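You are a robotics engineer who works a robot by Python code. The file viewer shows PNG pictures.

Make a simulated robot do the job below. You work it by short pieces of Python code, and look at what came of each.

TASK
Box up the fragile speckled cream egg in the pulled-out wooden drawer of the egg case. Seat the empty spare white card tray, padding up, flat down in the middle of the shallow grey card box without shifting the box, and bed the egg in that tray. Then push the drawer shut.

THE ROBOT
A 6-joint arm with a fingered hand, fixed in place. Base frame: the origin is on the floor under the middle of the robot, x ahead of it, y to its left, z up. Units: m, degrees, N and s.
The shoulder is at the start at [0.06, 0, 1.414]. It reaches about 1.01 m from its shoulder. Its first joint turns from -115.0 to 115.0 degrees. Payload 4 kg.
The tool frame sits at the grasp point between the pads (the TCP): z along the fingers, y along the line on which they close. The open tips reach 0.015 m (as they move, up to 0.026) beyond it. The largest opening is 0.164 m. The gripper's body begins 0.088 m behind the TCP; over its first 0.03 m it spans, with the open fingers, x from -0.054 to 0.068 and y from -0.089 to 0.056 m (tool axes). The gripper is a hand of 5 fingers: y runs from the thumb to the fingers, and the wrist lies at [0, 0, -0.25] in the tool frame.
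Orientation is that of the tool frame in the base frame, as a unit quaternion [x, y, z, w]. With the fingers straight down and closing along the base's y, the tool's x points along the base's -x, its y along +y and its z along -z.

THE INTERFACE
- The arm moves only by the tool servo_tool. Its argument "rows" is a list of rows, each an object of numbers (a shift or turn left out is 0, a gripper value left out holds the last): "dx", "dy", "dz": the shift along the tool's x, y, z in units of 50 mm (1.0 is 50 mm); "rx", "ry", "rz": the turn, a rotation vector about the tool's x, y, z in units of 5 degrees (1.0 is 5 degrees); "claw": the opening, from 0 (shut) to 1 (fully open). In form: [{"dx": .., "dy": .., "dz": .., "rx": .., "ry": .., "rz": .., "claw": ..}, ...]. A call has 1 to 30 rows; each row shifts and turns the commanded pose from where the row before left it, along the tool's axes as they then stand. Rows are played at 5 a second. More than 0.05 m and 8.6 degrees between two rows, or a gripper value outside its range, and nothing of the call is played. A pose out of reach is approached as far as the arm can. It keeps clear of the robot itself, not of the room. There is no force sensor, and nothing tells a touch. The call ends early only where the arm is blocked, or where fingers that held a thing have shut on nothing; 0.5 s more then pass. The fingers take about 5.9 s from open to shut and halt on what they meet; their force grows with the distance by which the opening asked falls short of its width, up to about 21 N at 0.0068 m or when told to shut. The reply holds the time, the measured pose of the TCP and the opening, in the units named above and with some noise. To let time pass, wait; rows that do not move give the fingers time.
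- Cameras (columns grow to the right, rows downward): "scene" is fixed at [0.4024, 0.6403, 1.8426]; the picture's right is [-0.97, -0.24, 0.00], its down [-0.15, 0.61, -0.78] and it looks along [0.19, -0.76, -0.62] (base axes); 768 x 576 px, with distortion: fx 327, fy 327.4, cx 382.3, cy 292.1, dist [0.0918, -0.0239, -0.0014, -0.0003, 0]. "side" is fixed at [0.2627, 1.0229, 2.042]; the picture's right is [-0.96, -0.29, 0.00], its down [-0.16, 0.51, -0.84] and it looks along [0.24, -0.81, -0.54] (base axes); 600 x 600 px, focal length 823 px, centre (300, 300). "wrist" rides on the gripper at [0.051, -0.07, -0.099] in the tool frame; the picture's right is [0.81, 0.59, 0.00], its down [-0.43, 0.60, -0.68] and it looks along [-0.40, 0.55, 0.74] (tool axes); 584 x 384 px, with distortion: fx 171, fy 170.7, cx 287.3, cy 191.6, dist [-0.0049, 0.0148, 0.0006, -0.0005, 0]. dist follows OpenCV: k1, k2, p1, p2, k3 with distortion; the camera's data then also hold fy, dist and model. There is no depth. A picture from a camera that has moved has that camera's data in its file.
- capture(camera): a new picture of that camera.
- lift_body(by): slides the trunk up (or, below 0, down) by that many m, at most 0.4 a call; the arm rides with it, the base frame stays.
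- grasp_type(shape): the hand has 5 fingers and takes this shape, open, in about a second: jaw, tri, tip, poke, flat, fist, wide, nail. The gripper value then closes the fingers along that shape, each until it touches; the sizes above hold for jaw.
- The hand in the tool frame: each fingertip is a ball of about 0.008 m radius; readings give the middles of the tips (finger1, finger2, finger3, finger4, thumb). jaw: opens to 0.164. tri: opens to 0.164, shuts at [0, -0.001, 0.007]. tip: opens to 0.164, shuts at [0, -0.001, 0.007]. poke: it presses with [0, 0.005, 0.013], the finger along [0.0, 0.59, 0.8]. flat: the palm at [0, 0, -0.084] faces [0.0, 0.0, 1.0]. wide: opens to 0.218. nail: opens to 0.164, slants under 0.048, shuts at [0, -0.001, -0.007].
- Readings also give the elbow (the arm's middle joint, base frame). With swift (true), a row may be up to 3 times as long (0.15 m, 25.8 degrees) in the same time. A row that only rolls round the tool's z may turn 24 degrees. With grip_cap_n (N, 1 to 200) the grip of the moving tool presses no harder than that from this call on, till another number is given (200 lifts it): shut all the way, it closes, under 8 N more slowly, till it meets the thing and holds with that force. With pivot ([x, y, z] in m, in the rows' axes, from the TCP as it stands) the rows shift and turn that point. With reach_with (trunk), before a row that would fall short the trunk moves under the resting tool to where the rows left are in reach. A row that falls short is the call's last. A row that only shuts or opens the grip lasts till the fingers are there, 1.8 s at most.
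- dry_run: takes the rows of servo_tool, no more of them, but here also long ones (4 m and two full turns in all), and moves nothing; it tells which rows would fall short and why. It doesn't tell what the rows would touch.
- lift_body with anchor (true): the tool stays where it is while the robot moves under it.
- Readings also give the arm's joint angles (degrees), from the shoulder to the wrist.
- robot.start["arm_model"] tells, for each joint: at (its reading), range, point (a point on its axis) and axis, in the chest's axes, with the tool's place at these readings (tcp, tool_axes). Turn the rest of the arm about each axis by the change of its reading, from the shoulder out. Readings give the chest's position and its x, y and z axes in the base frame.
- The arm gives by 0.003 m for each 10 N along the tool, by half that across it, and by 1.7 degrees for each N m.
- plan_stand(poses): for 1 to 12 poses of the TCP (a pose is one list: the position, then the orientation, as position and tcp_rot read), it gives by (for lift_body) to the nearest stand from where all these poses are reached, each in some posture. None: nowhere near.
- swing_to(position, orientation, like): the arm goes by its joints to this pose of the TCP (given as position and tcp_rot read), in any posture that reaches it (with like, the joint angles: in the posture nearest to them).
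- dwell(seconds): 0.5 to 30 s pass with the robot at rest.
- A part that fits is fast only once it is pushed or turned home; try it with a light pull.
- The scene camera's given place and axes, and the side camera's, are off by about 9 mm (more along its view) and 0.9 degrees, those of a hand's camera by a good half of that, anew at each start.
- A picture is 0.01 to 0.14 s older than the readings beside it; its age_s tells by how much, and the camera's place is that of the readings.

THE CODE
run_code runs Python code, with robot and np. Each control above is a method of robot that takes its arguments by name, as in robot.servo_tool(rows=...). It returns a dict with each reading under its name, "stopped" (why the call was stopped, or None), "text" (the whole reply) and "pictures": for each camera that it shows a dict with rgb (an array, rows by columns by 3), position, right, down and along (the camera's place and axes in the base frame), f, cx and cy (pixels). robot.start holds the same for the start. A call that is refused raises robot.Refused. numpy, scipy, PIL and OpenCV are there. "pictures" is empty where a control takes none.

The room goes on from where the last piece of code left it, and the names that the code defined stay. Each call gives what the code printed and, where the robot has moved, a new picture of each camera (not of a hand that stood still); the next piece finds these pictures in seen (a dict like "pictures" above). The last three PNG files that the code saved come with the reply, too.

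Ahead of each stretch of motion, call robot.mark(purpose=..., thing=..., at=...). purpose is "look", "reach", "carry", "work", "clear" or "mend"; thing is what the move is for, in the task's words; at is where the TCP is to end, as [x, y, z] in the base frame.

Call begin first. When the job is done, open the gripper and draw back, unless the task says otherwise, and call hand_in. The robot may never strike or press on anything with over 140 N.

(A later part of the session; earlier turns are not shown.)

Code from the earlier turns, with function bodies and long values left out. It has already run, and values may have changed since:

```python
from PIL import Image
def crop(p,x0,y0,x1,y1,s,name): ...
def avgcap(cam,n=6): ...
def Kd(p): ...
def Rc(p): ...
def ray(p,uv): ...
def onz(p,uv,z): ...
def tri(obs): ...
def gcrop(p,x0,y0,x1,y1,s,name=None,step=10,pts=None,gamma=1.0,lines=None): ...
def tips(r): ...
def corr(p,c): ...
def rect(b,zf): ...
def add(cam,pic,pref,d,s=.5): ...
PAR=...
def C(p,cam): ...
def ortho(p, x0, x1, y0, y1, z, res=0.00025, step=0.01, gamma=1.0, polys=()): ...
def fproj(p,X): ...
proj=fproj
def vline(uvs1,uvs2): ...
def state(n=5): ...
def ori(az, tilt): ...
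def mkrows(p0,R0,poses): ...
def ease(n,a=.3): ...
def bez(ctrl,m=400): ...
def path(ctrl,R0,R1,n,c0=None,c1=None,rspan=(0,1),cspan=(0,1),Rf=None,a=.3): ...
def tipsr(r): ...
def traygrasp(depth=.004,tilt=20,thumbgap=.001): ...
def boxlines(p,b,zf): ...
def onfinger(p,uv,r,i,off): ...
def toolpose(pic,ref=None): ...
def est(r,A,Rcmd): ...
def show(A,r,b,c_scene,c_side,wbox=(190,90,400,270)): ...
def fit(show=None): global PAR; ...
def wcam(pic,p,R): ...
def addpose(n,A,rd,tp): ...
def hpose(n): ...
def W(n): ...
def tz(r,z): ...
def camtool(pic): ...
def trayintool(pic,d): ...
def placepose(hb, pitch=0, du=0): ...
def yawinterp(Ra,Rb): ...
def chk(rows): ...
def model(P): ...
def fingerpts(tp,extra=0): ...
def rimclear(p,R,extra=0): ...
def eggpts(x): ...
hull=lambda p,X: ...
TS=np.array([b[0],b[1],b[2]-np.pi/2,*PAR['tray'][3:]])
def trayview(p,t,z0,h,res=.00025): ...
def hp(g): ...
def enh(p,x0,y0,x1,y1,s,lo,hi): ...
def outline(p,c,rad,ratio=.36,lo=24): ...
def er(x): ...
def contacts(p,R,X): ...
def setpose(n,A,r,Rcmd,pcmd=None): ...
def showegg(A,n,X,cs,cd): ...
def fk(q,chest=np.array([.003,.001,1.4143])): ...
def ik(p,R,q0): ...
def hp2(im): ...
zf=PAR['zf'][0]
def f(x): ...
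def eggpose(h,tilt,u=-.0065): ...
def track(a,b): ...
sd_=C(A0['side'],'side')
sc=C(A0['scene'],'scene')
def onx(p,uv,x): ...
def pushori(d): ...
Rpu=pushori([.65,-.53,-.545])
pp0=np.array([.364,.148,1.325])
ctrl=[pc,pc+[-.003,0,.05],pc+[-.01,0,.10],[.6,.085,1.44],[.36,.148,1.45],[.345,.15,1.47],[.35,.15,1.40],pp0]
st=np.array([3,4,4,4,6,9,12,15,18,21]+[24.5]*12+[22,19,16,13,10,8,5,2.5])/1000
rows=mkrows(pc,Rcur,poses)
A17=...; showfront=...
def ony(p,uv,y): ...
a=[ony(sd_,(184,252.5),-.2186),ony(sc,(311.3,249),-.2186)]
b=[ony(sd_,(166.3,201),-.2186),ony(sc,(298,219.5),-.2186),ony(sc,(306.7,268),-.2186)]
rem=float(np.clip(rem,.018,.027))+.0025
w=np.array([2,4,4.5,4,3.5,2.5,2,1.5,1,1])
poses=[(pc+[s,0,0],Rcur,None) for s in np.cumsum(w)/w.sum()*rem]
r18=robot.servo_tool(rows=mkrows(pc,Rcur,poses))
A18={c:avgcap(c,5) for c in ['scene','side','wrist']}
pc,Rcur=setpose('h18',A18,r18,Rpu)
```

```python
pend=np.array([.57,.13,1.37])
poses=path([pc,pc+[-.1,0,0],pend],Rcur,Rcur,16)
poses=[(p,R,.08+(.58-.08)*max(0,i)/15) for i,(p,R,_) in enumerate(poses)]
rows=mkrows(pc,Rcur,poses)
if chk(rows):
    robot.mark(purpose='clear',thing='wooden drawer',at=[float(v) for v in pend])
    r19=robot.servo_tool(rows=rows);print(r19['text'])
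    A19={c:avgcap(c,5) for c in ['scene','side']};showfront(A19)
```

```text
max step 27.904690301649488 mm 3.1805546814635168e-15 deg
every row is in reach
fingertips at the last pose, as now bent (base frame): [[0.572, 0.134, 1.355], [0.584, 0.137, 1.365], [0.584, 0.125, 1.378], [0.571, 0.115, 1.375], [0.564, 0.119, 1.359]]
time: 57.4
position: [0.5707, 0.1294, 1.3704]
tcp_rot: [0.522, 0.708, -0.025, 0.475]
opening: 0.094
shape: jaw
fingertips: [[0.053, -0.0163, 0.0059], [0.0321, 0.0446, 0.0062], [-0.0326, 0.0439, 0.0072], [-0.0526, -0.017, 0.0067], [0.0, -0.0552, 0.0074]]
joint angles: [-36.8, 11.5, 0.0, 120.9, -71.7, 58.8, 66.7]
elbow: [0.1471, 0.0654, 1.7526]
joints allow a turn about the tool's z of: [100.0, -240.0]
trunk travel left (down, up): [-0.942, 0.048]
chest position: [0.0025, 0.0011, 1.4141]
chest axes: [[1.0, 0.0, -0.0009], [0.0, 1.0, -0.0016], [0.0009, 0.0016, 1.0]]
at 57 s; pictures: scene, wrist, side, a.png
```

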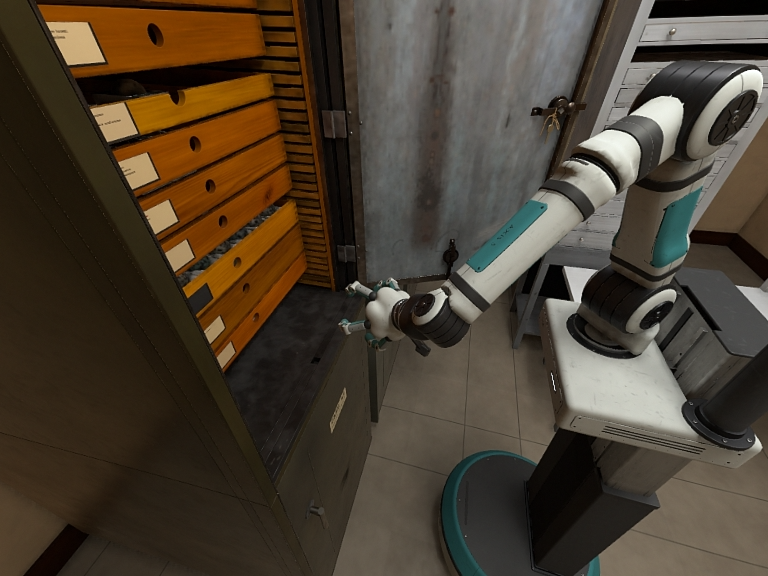

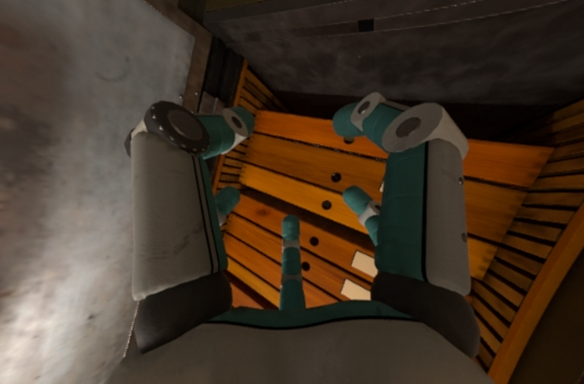

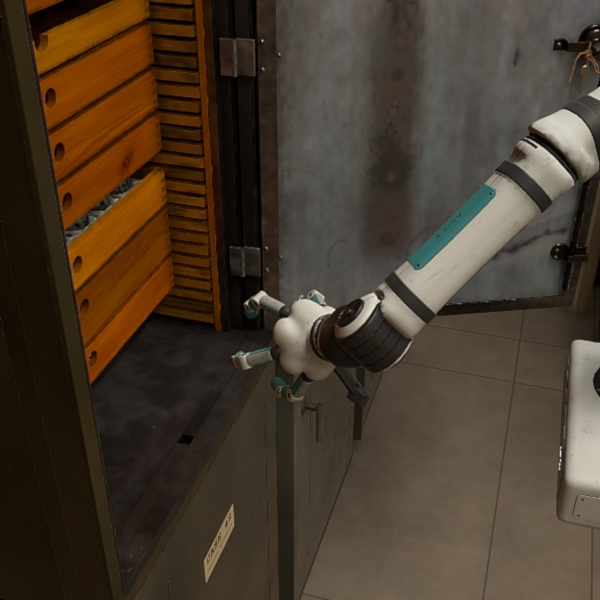

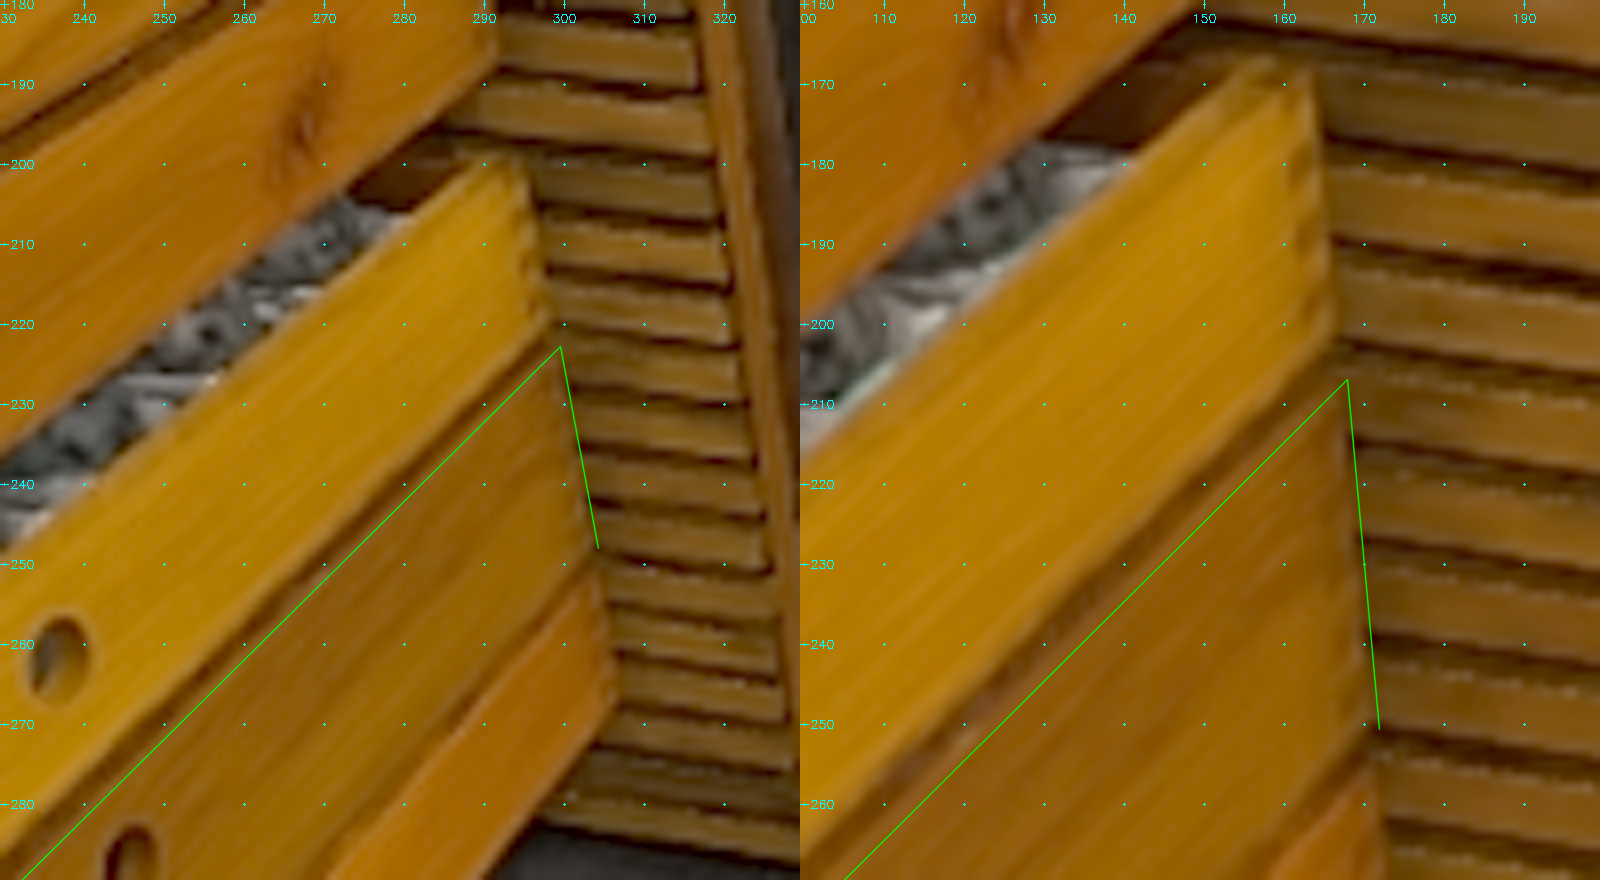

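Request:
hand_in()

```text
Handed in.
```

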